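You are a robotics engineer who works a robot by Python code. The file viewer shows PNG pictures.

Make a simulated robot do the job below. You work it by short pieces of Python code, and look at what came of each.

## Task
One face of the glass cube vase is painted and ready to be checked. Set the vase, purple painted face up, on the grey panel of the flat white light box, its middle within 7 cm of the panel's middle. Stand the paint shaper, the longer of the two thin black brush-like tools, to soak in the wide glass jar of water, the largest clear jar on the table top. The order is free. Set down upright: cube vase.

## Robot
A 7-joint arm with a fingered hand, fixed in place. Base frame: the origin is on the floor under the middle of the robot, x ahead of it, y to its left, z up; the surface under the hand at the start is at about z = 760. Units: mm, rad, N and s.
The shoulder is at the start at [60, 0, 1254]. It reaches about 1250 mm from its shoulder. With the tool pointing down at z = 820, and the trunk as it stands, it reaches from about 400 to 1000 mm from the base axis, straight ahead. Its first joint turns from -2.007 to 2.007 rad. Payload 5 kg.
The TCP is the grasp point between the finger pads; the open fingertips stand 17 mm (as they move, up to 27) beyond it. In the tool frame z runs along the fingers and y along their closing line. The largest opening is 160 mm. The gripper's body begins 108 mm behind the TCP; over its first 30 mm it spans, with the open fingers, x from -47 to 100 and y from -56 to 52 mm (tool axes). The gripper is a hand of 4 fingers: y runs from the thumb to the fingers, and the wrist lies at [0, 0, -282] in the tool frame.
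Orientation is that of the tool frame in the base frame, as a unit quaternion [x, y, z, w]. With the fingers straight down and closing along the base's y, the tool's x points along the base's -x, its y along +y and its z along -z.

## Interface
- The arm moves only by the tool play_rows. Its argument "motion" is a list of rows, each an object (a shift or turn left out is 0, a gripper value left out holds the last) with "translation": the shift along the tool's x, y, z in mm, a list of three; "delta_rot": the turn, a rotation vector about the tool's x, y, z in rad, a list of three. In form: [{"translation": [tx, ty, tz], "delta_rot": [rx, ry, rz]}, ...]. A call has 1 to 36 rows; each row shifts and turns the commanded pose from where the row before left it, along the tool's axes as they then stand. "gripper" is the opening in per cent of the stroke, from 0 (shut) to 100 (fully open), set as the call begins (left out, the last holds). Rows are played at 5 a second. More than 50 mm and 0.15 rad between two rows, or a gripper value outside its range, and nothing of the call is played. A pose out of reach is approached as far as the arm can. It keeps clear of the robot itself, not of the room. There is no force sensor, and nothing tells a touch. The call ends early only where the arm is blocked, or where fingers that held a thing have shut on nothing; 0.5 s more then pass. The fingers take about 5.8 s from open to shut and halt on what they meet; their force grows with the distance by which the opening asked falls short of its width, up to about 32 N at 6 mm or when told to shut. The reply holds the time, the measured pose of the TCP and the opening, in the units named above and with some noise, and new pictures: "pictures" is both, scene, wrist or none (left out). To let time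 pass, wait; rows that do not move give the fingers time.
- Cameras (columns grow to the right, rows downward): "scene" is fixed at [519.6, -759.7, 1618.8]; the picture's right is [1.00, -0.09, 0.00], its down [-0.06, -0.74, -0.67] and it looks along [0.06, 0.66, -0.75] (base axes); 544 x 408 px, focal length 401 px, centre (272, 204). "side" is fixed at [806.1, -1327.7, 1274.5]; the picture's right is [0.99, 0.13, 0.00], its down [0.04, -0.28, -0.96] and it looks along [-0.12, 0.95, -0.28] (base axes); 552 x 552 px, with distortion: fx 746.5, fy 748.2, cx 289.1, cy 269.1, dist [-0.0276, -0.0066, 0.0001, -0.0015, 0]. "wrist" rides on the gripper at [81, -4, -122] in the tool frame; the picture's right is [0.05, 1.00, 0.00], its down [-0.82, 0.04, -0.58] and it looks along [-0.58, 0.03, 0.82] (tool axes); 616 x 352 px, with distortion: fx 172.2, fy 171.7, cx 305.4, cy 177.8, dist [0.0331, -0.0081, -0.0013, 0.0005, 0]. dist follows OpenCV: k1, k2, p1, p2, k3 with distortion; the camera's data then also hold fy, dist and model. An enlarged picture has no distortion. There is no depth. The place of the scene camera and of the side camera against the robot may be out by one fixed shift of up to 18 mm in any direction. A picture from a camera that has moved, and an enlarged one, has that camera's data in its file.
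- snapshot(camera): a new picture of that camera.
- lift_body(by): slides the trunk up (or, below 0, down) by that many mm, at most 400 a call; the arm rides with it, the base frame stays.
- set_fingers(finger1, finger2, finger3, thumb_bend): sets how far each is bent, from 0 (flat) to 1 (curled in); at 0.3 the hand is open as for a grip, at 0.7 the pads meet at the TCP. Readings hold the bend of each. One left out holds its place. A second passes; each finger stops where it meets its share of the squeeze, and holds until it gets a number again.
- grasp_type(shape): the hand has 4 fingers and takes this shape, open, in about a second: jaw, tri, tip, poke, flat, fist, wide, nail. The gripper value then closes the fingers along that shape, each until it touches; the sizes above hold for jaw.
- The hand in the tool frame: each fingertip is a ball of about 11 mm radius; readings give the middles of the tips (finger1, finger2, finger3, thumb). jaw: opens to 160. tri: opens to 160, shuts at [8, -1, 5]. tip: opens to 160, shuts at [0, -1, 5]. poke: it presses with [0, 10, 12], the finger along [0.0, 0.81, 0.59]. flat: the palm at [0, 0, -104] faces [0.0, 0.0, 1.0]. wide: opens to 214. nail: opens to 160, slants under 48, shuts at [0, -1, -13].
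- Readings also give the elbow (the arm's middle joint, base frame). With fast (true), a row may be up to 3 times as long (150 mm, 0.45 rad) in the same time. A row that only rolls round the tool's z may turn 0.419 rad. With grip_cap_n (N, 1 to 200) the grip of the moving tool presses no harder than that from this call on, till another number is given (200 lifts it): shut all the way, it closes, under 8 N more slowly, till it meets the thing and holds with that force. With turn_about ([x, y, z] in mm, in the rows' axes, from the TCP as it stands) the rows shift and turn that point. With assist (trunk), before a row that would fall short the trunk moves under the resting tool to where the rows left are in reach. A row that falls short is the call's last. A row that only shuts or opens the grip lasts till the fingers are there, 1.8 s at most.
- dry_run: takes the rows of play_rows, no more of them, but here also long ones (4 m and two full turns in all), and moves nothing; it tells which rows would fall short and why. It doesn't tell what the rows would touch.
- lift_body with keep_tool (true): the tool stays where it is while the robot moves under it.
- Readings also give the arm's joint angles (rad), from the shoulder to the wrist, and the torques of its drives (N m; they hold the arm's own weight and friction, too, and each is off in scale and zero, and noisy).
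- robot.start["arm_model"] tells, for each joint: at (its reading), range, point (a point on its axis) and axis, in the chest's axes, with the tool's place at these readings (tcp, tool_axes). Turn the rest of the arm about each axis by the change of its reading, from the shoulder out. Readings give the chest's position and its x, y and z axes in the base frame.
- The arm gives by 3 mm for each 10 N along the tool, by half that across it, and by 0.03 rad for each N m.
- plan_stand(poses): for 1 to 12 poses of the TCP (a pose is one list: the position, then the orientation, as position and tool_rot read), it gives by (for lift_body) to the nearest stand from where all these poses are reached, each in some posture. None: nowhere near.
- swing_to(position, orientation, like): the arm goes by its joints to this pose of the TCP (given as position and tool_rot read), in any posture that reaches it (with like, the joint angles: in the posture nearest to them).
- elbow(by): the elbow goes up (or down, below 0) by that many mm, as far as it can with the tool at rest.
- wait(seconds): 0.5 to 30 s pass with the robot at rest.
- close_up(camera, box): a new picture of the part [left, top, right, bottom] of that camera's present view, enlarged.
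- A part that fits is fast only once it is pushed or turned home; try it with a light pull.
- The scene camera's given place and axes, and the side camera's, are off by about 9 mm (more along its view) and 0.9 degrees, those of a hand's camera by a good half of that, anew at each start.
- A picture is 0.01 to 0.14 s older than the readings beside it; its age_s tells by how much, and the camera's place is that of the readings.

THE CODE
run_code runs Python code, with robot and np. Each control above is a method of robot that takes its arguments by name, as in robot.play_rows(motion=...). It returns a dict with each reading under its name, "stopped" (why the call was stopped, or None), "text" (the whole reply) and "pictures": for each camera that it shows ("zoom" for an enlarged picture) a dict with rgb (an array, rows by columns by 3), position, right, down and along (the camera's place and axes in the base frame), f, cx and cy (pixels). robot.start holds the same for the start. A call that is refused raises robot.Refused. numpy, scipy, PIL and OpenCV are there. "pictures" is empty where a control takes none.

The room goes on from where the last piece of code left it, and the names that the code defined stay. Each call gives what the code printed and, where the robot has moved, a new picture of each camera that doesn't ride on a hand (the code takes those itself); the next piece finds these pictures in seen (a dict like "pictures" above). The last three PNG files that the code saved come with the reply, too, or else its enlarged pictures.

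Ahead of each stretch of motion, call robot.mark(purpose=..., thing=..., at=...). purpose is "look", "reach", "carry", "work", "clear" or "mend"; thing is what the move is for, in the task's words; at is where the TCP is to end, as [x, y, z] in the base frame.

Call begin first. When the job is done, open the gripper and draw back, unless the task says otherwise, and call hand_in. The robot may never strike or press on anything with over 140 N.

Request:
begin()

```text
The code runs in /workdir/runs/start0.
t: 0.0
position: [731.9, -93.3, 1136.5]
tool_rot: [0.0, 1.0, 0.001, 0.0]
finger_gap: 160.0
shape: jaw
bend: [0.3, 0.3, 0.3, 0.3]
fingertips: [[30.7, 90.0, 6.6], [-0.3, 89.1, 7.3], [-30.5, 90.1, 7.0], [-0.6, -91.9, 3.7]]
joint angles: [0.311, 0.529, 0.236, 1.707, -0.148, 0.923, -1.587]
joint torques: [-2.25, -59.07, -3.28, -12.9, 0.58, 0.48, 0.2]
elbow: [339.2, -79.9, 1662.5]
trunk travel left (down, up): [-609.0, 381.0]
chest position: [0.4, -0.1, 1253.9]
chest axes: [[1.0, -0.0002, -0.0001], [0.0002, 1.0, 0.0], [0.0001, 0.0, 1.0]]
at 0 s; pictures: scene, side
```

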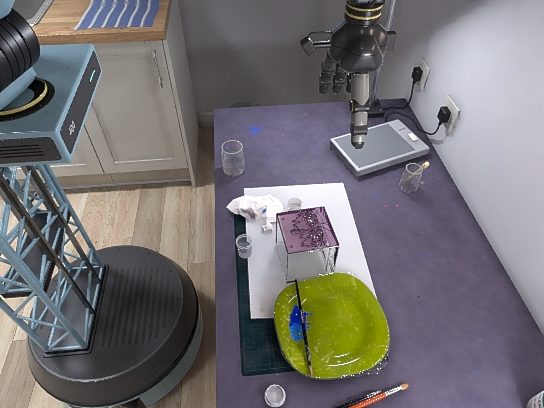

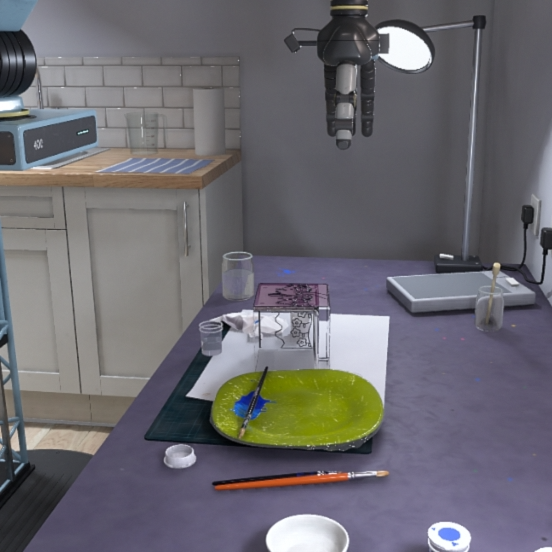

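```python
from PIL import Image
import json
print(robot.start.keys())
print(robot.start['arm_model'])
for k,v in robot.start['pictures'].items():
    print(k,{a:b for a,b in v.items() if a!='rgb'})
def save(p,name):
    Image.fromarray(np.asarray(p['rgb']).astype(np.uint8)).save(name)
w=robot.snapshot(camera='wrist')
print(w['text'])
p=w['pictures']['wrist'];print({a:b for a,b in p.items() if a!='rgb'})
W0=p
Image.fromarray(p['rgb']).resize((1232,704),Image.LANCZOS).save('w0.png')
z=robot.close_up(camera='scene',box=[220,180,400,408]); Z1=z['pictures']['zoom']; save(Z1,'z1.png');print({a:b for a,b in Z1.items() if a!='rgb'},Z1['rgb'].shape)
z=robot.close_up(camera='side',box=[180,240,420,500]); Z2=z['pictures']['zoom']; save(Z2,'z2.png');print({a:b for a,b in Z2.items() if a!='rgb'},Z2['rgb'].shape)
```

```text
dict_keys(['stopped', 'text', 't', 'position', 'tool_rot', 'finger_gap', 'shape', 'bend', 'fingertips', 'joint angles', 'joint torques', 'elbow', 'trunk travel left (down, up)', 'chest position', 'chest axes', 'pictures', 'arm_model'])
{'at': [0.31102, 0.52953, 0.23527, 1.70623, -0.14923, 0.9231, -1.58738], 'range': [[-1.95477, 1.95477], [-0.31416, 2.70526], [-2.56563, 2.56563], [0.03491, 2.56563], [-2.86234, 2.86234], [-2.00713, 2.00713], [-3.00197, 3.00197]], 'point': [[59.9, 0.0, -99.9], [59.9, 0.0, 0.1], [131.9, -23.2, 129.3], [337.5, -78.7, 409.7], [480.8, -87.6, 354.8], [730.7, -91.9, 165.8], [730.7, -91.9, 95.8]], 'axis': [[0.0001, 0.0, -1.0], [0.3061, 0.952, 0.0], [0.4809, -0.1547, 0.863], [0.1061, 0.9874, 0.1178], [0.7974, -0.0137, -0.6033], [0.0166, 0.9999, -0.0007], [0.0001, -0.0007, -1.0]], 'slides': [False, False, False, False, False, False, False], 'tcp': [730.7, -92.1, -115.9], 'tool_axes': [[-1.0, 0.0001, -0.0001], [0.0001, 1.0, -0.0007], [0.0001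, -0.0007, -1.0]]}
scene {'position': array([ 519.6, -759.7, 1618.8]), 'right': array([ 0.9963, -0.0862,  0.    ]), 'down': array([-0.0643, -0.7424, -0.6669]), 'along': array([ 0.0575,  0.6644, -0.7451]), 'f': 400.8, 'cx': 272.0, 'cy': 204.0, 'age_s': 0.036}
wrist {'position': array([ 651.1,  -96.5, 1260.5]), 'right': array([-0.0525,  0.9986, -0.0012]), 'down': array([0.8157, 0.0436, 0.5768]), 'along': array([ 0.5761,  0.0293, -0.8169]), 'f': 172.2, 'cx': 305.4, 'cy': 177.8, 'fy': 171.7, 'dist': array([ 0.0331, -0.0081, -0.0013,  0.0005,  0.    ]), 'model': 'radial', 'age_s': 0.039}
side {'position': array([  806.1, -1327.7,  1274.5]), 'right': array([0.9918, 0.1278, 0.    ]), 'down': array([ 0.036 , -0.2793, -0.9595]), 'along': array([-0.1226,  0.9517, -0.2816]), 'f': 746.5, 'cx': 289.1, 'cy': 269.1, 'fy': 748.2, 'dist': array([-0.0276, -0.0066,  0.0001, -0.0015,  0.    ]), 'model': 'radial', 'age_s': 0.017}
taken
{'position': array([ 651.1,  -96.5, 1260.5]), 'right': array([-0.0525,  0.9986, -0.0012]), 'down': array([0.8157, 0.0436, 0.5768]), 'along': array([ 0.5761,  0.0293, -0.8169]), 'f': 172.2, 'cx': 305.4, 'cy': 177.8, 'fy': 171.7, 'dist': array([ 0.0331, -0.0081, -0.0013,  0.0005,  0.    ]), 'model': 'radial', 'age_s': 0.039}
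{'position': array([ 519.6, -759.7, 1618.8]), 'right': array([ 0.9963, -0.0862,  0.    ]), 'down': array([-0.0643, -0.7424, -0.6669]), 'along': array([ 0.0575,  0.6644, -0.7451]), 'f': 717.1, 'cx': 204.0, 'cy': 42.9, 'age_s': 0.036} (408, 544, 3)
{'position': array([  806.1, -1327.7,  1274.5]), 'right': array([0.9918, 0.1278, 0.    ]), 'down': array([ 0.036 , -0.2793, -0.9595]), 'along': array([-0.1226,  0.9517, -0.2816]), 'f': 1582.3, 'cx': 252.3, 'cy': 61.5, 'age_s': 0.017} (552, 552, 3)
at 0 s; pictures: w0.png, z1.png, z2.png
```

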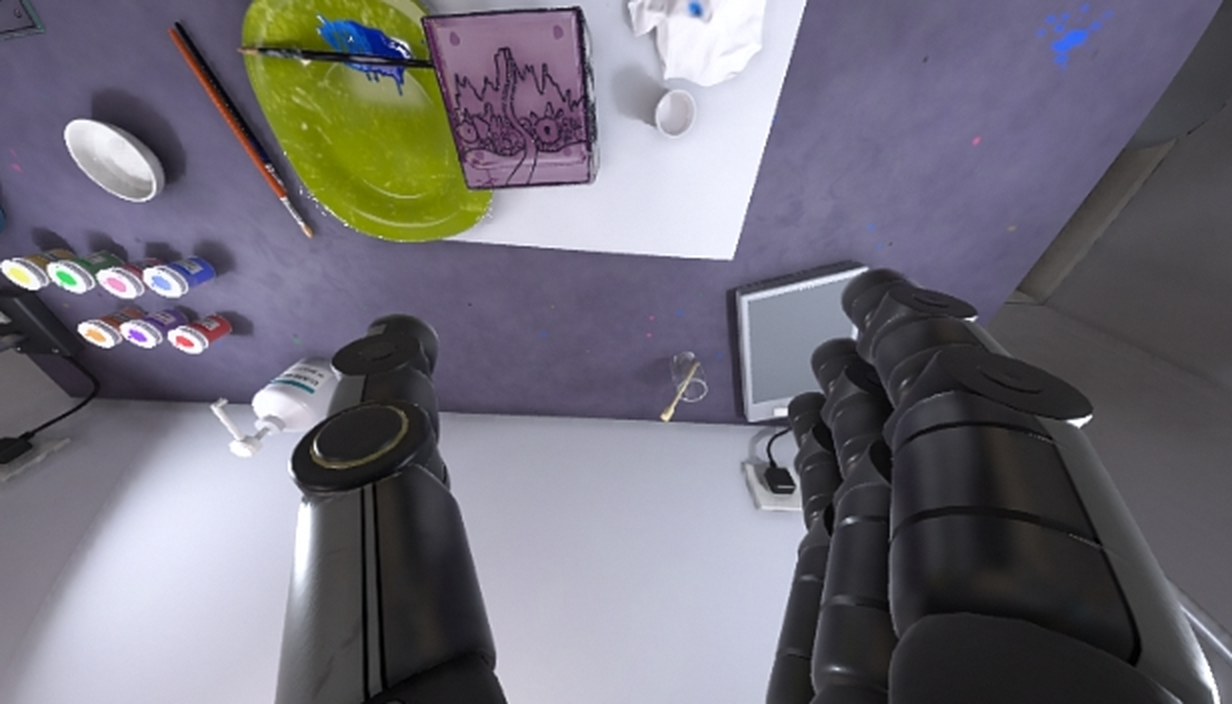

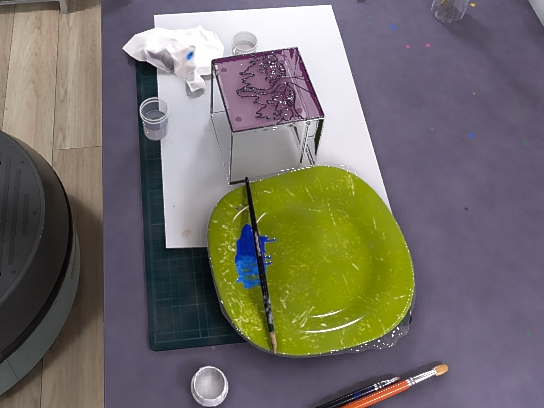

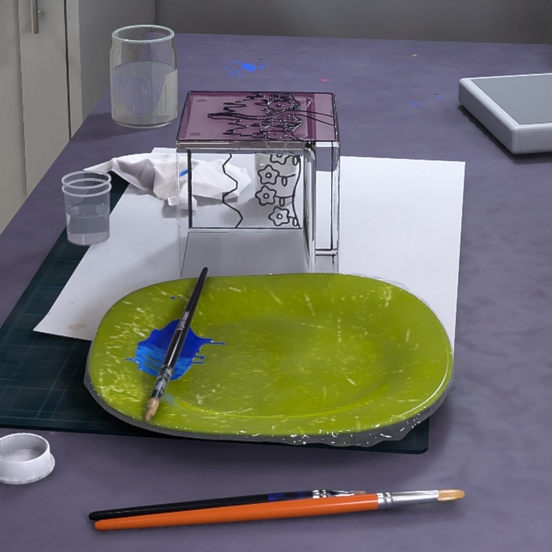

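```python
def zoom(cam,box,name=None,scale=2):
    p=robot.close_up(camera=cam,box=box)['pictures']['zoom']
    if name:
        im=Image.fromarray(p['rgb']); im.resize((im.width*scale,im.height*scale),Image.LANCZOS).save(name)
    return p
A=zoom('side',[200,430,400,530],'a.png')
B=zoom('side',[205,355,305,455],'b.png')
C=zoom('scene',[250,270,370,390],'c.png')
for p in (A,B,C): print({a:b for a,b in p.items() if a in('f','cx','cy')},p['rgb'].shape)
```

```text
{'f': 2052.1, 'cx': 245.2, 'cy': -254.8} (552, 552, 3)
{'f': 4111.2, 'cx': 463.6, 'cy': -471.8} (552, 552, 3)
{'f': 1362.6, 'cx': 142.8, 'cy': -224.4} (408, 544, 3)
at 0 s; pictures: a.png, b.png, c.png
```

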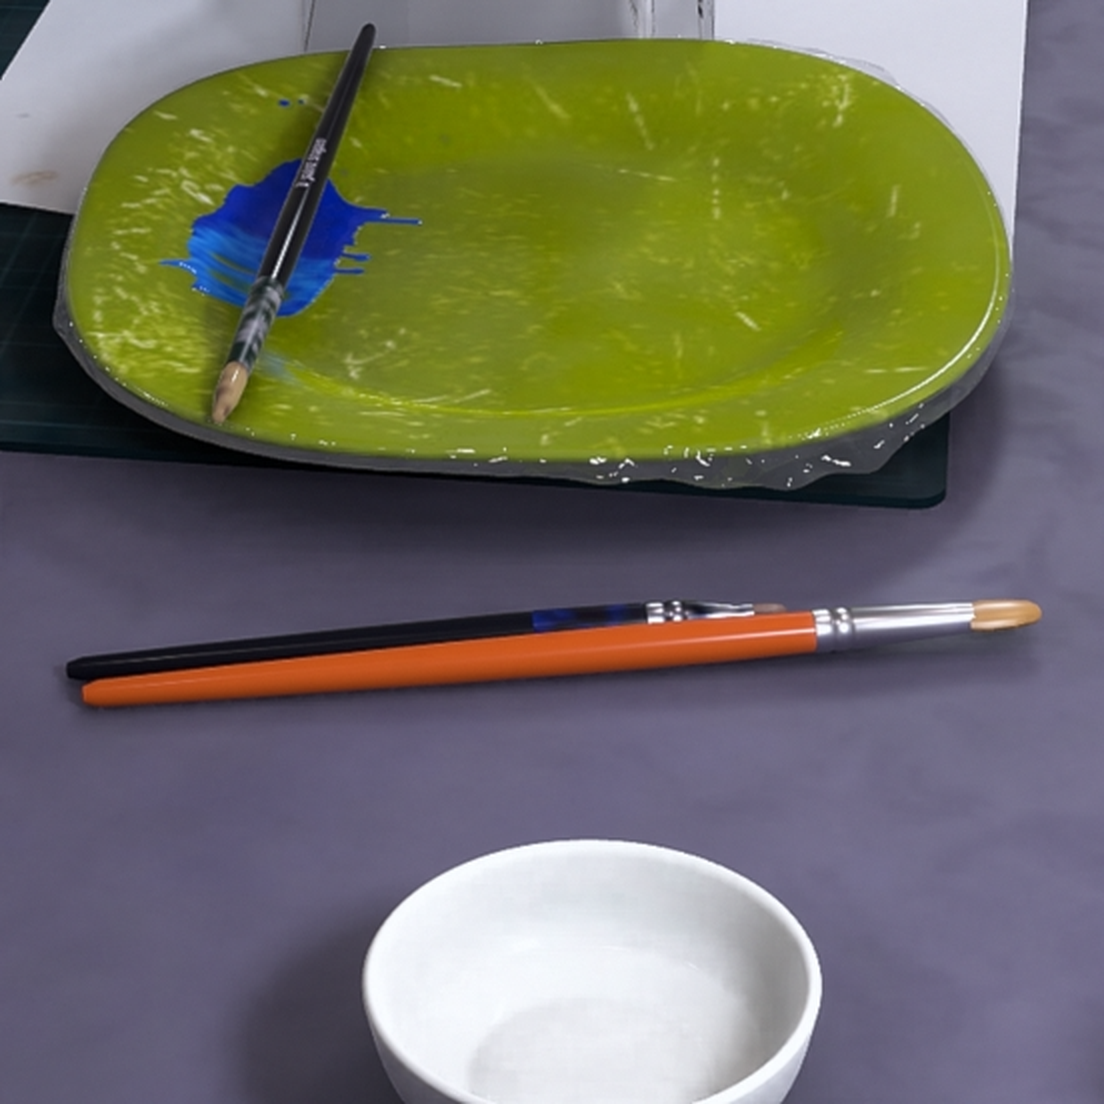

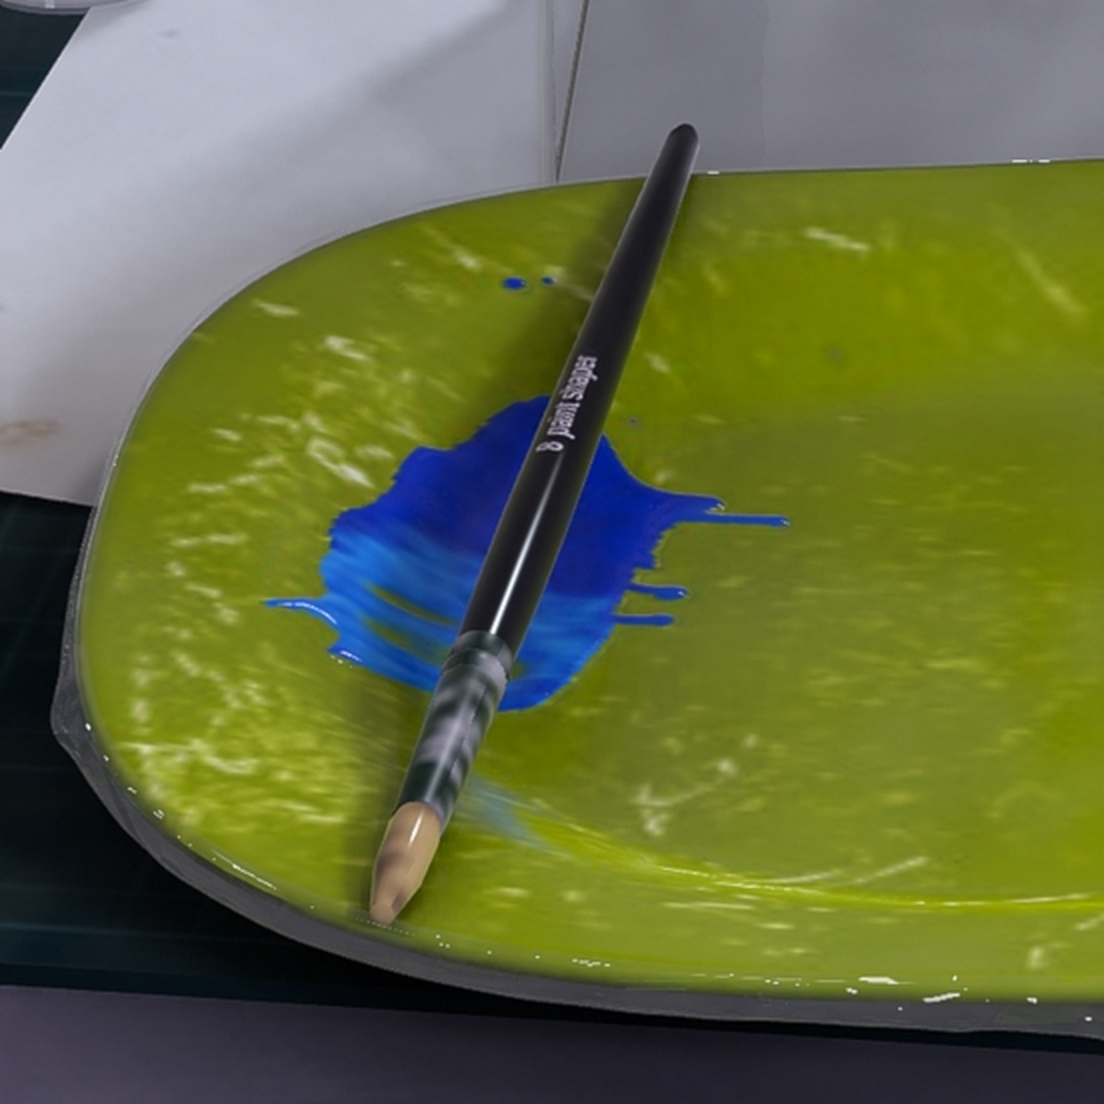

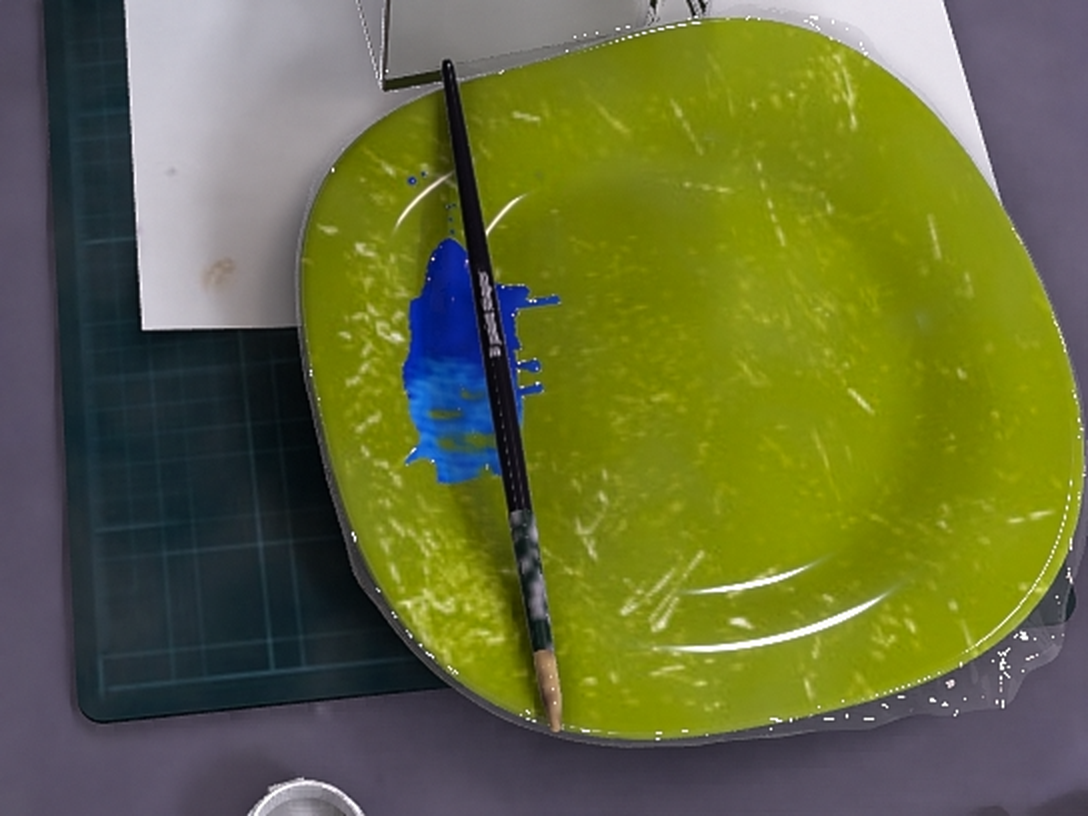

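```python
import cv2
def ray(p,u,v,s=1):
    # u,v in the saved picture of scale s
    u=(u+0.5)/s-0.5; v=(v+0.5)/s-0.5
    fx=p['f'];fy=p.get('fy',fx)
    if 'dist' in p:
        K=np.array([[fx,0,p['cx']],[0,fy,p['cy']],[0,0,1.]])
        x,y=cv2.undistortPointsIter(np.array([[[u,v]]],float),K,np.array(p['dist'],float),None,None,(3,100,1e-9))[0,0]
    else:
        x=(u-p['cx'])/fx;y=(v-p['cy'])/fy
    d=x*np.array(p['right'])+y*np.array(p['down'])+np.array(p['along'])
    return np.array(p['position'],float),d/np.linalg.norm(d)
def onz(r,z):
    o,d=r; return o+d*(z-o[2])/d[2]
def tri(*rs):
    M=np.zeros((3,3));b=np.zeros(3)
    for o,d in rs:
        Q=np.eye(3)-np.outer(d,d);M+=Q;b+=Q@o
    x=np.linalg.solve(M,b)
    return x,[round(float(np.linalg.norm(np.cross(x-o,d))),1) for o,d in rs]
def proj(p,X,s=1):
    X=np.atleast_2d(X)-np.array(p['position'])
    c=np.stack([X@p['right'],X@p['down'],X@p['along']],1)
    fx=p['f'];fy=p.get('fy',fx)
    K=np.array([[fx,0,p['cx']],[0,fy,p['cy']],[0,0,1.]])
    uv=cv2.projectPoints(c,np.zeros(3),np.zeros(3),K,np.array(p.get('dist',np.zeros(5)),float))[0][:,0]
    return (uv+0.5)*s-0.5
np.set_printoptions(precision=1,suppress=True)
print('butt',tri(ray(B,685,127,2),ray(C,447,62,2)))
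print('tip',tri(ray(B,381,920,2),ray(C,556,730,2)),tri(ray(B,381,920,2),ray(C,556,730,2),ray(W0,238,50,2)))
print('ferrule',tri(ray(B,485,645,2),ray(C,520,512,2)))
print('other',onz(ray(A,67,668,2),764),onz(ray(A,786,608,2),764))
D=zoom('side',[240,270,345,375],'a.png')
E=zoom('scene',[255,195,365,290],'b.png')
F=zoom('wrist',[190,0,340,110],'c.png')
```

```text
butt (array([ 626.2, -264.6,  797.1]), [8.5, 8.5])
tip (array([ 628. , -491. ,  797.4]), [6.7, 6.7]) (array([ 627. , -482.3,  787.5]), [8.3, 8.6, 4.2])
ferrule (array([ 627.5, -426. ,  798.9]), [7.6, 7.6])
other [ 609.2 -540.7  764. ] [ 767.1 -495.4  764. ]
at 0 s; pictures: a.png, b.png, c.png
```

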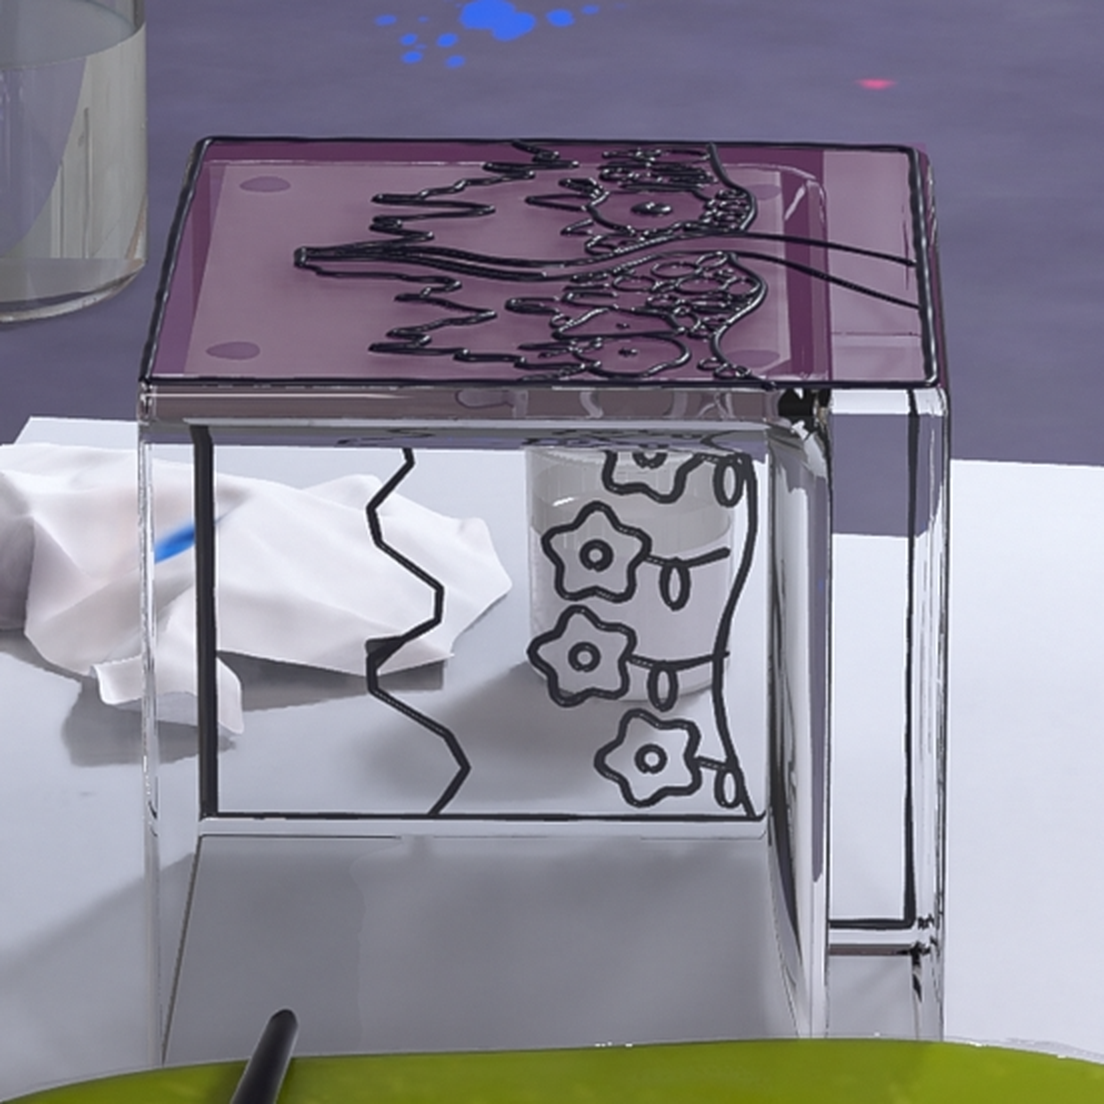

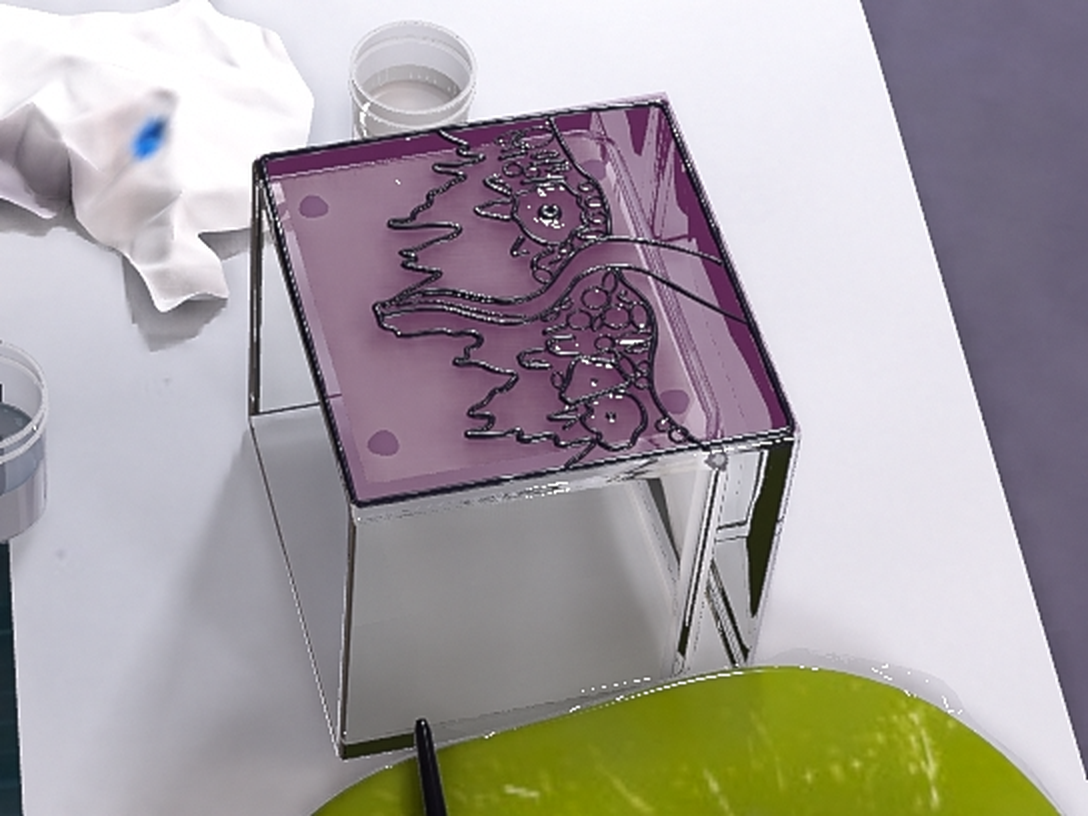

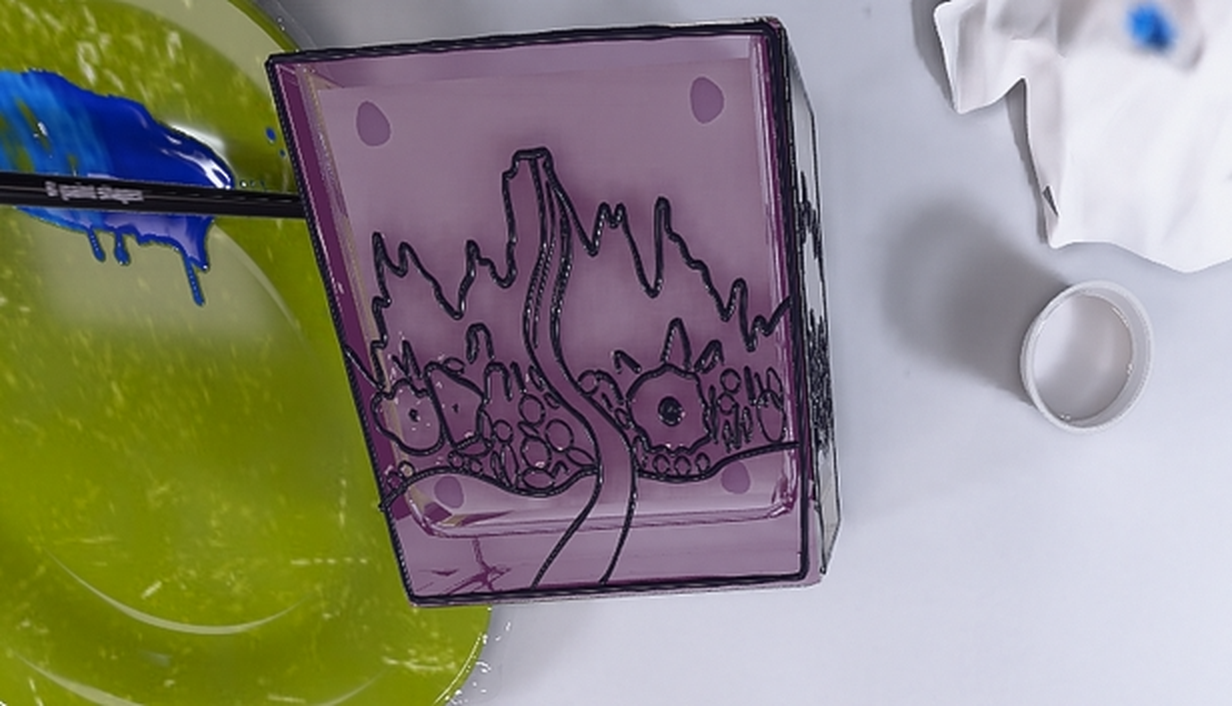

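```python
G=zoom('side',[375,200,552,377],'a.png')
H=zoom('scene',[315,95,455,200],'b.png')
I=zoom('wrist',[300,100,510,220],'c.png')
```

```text
at 0 s; pictures: a.png, b.png, c.png
```

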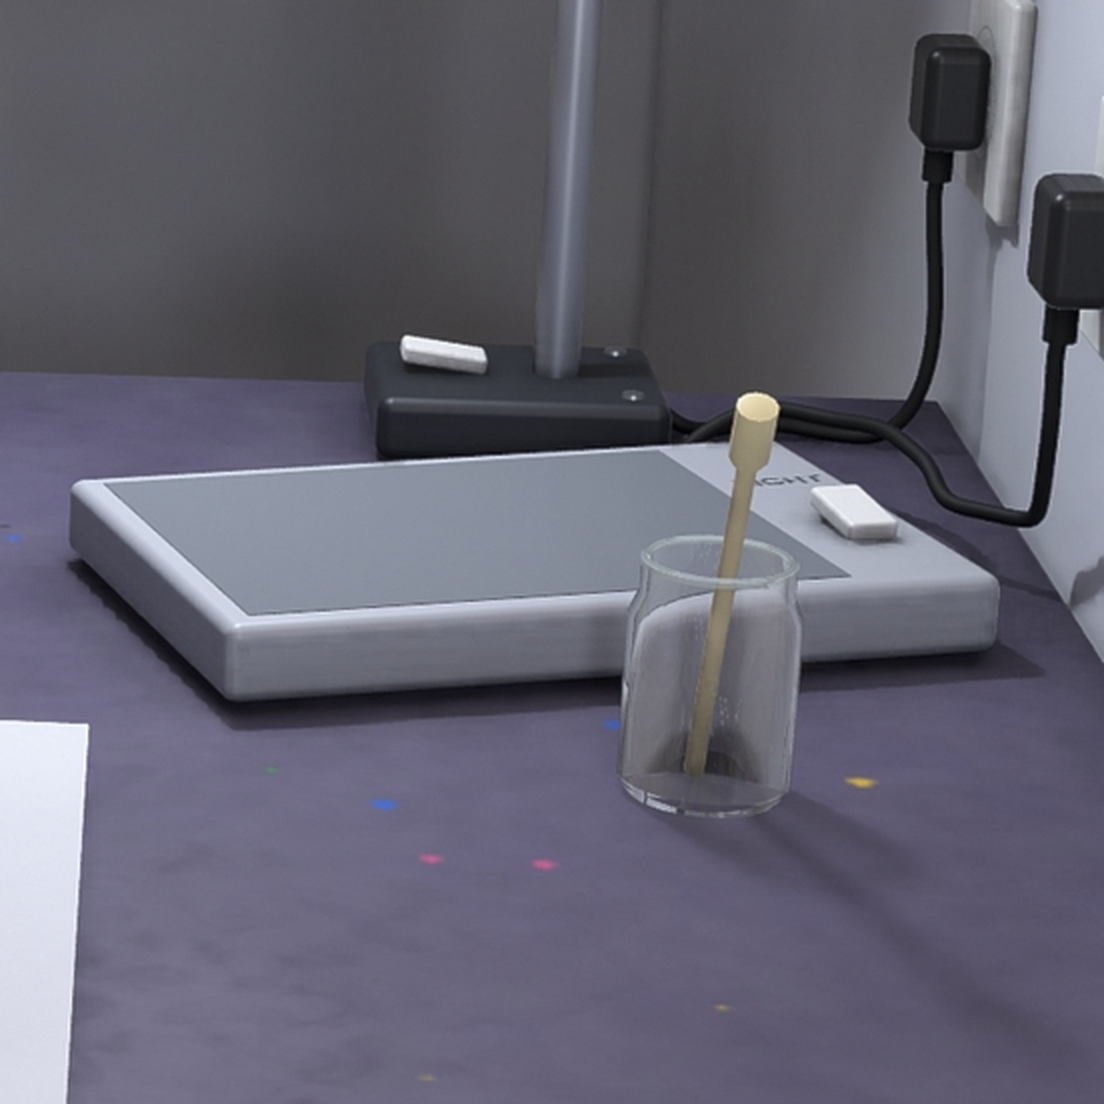

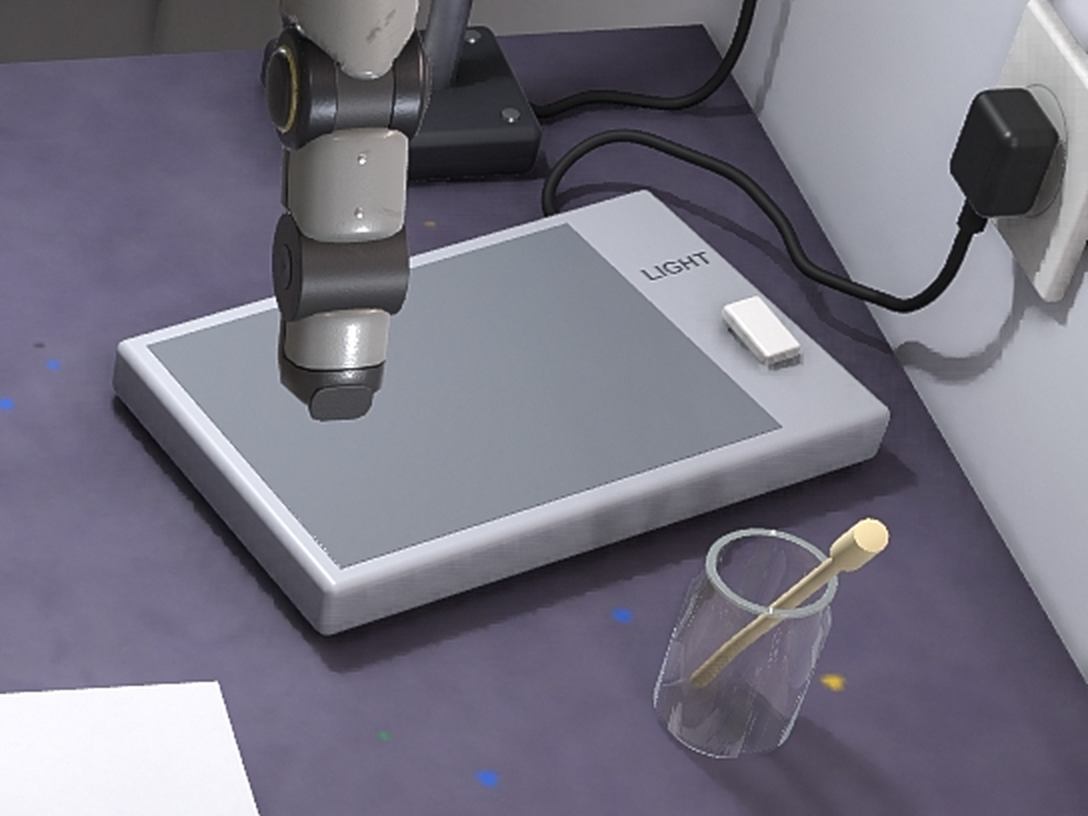

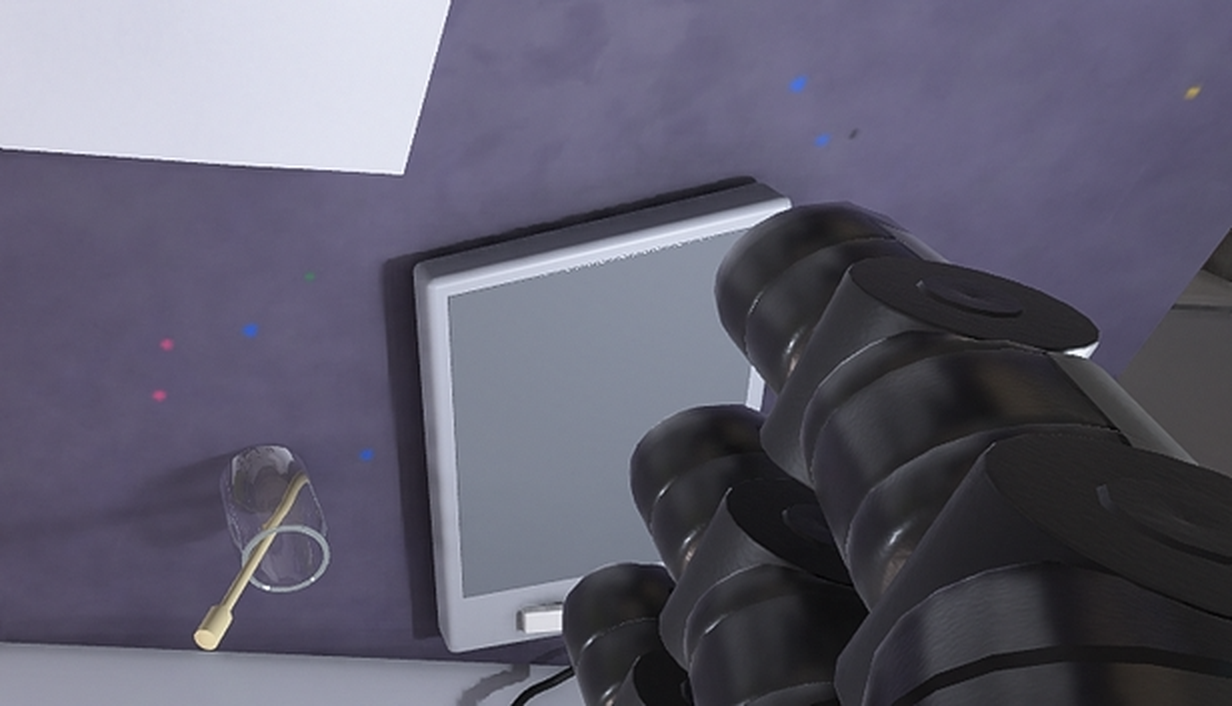

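```python
J=zoom('side',[200,230,310,340],'a.png')
K_=zoom('scene',[195,115,305,197],'b.png')
L=zoom('wrist',[380,0,616,135],'c.png')
```

```text
at 0 s; pictures: a.png, b.png, c.png
```

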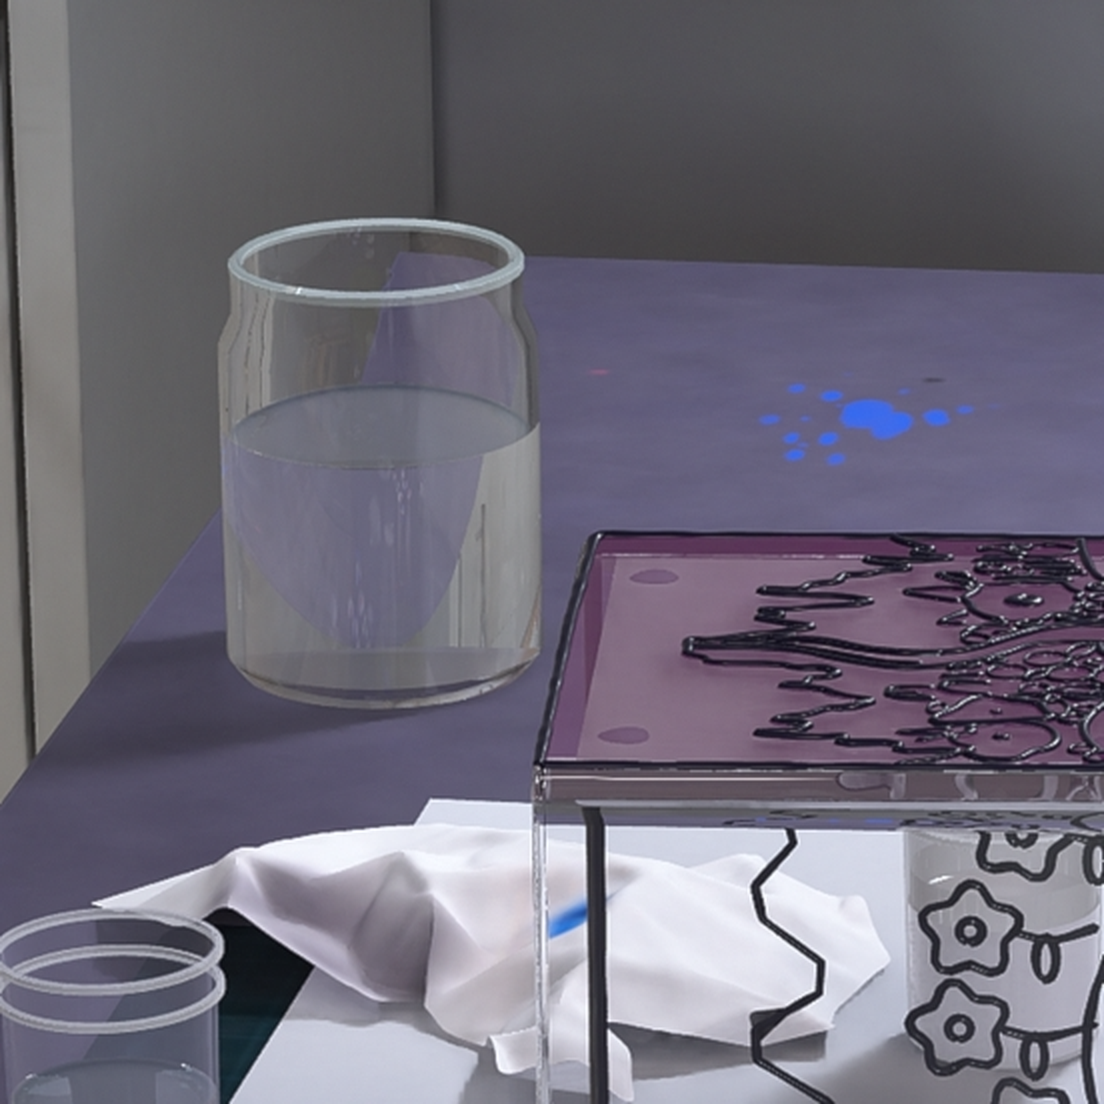

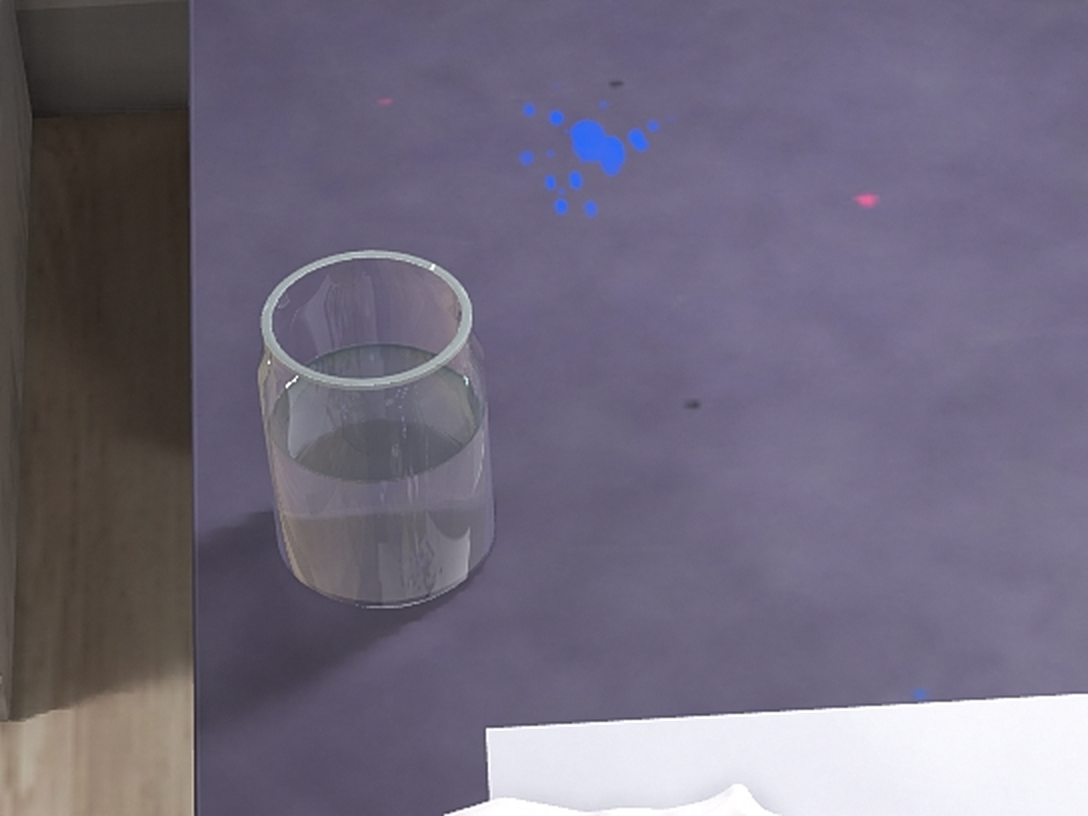

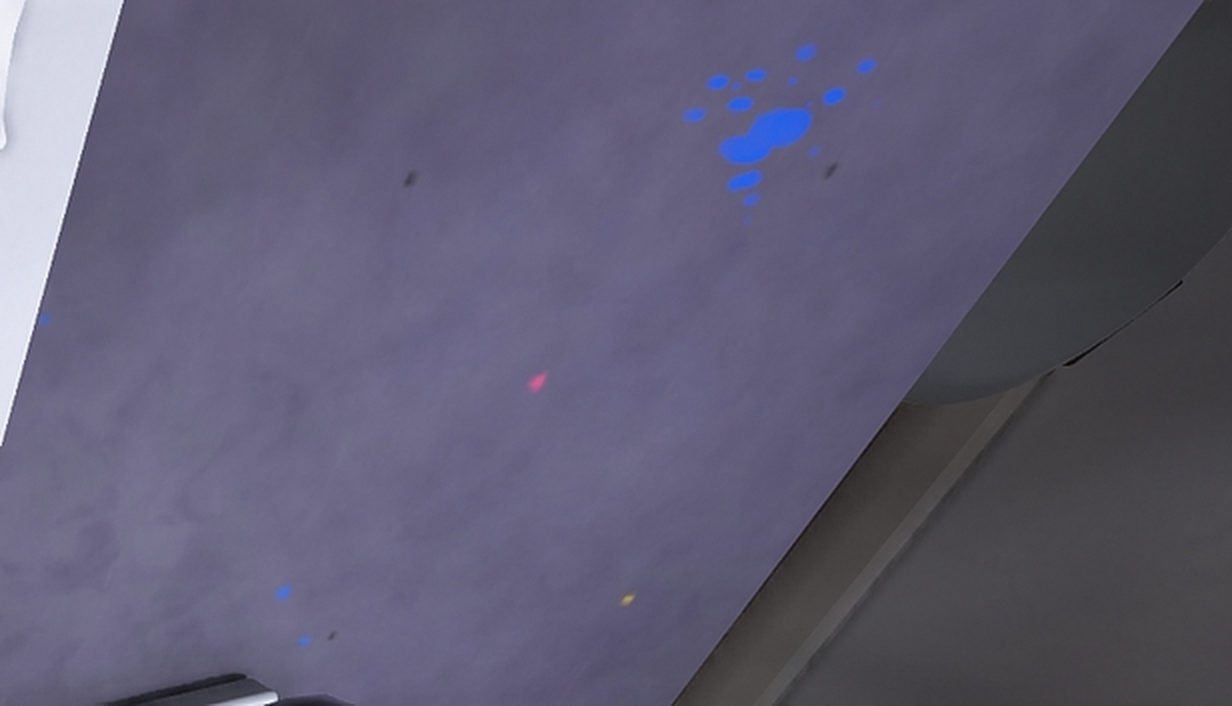

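```python
M=zoom('side',[275,10,425,160],'a.png')
N=zoom('scene',[270,20,450,155],'b.png')
O=zoom('wrist',[0,0,240,137],'c.png')
```

```text
at 0 s; pictures: a.png, b.png, c.png
```

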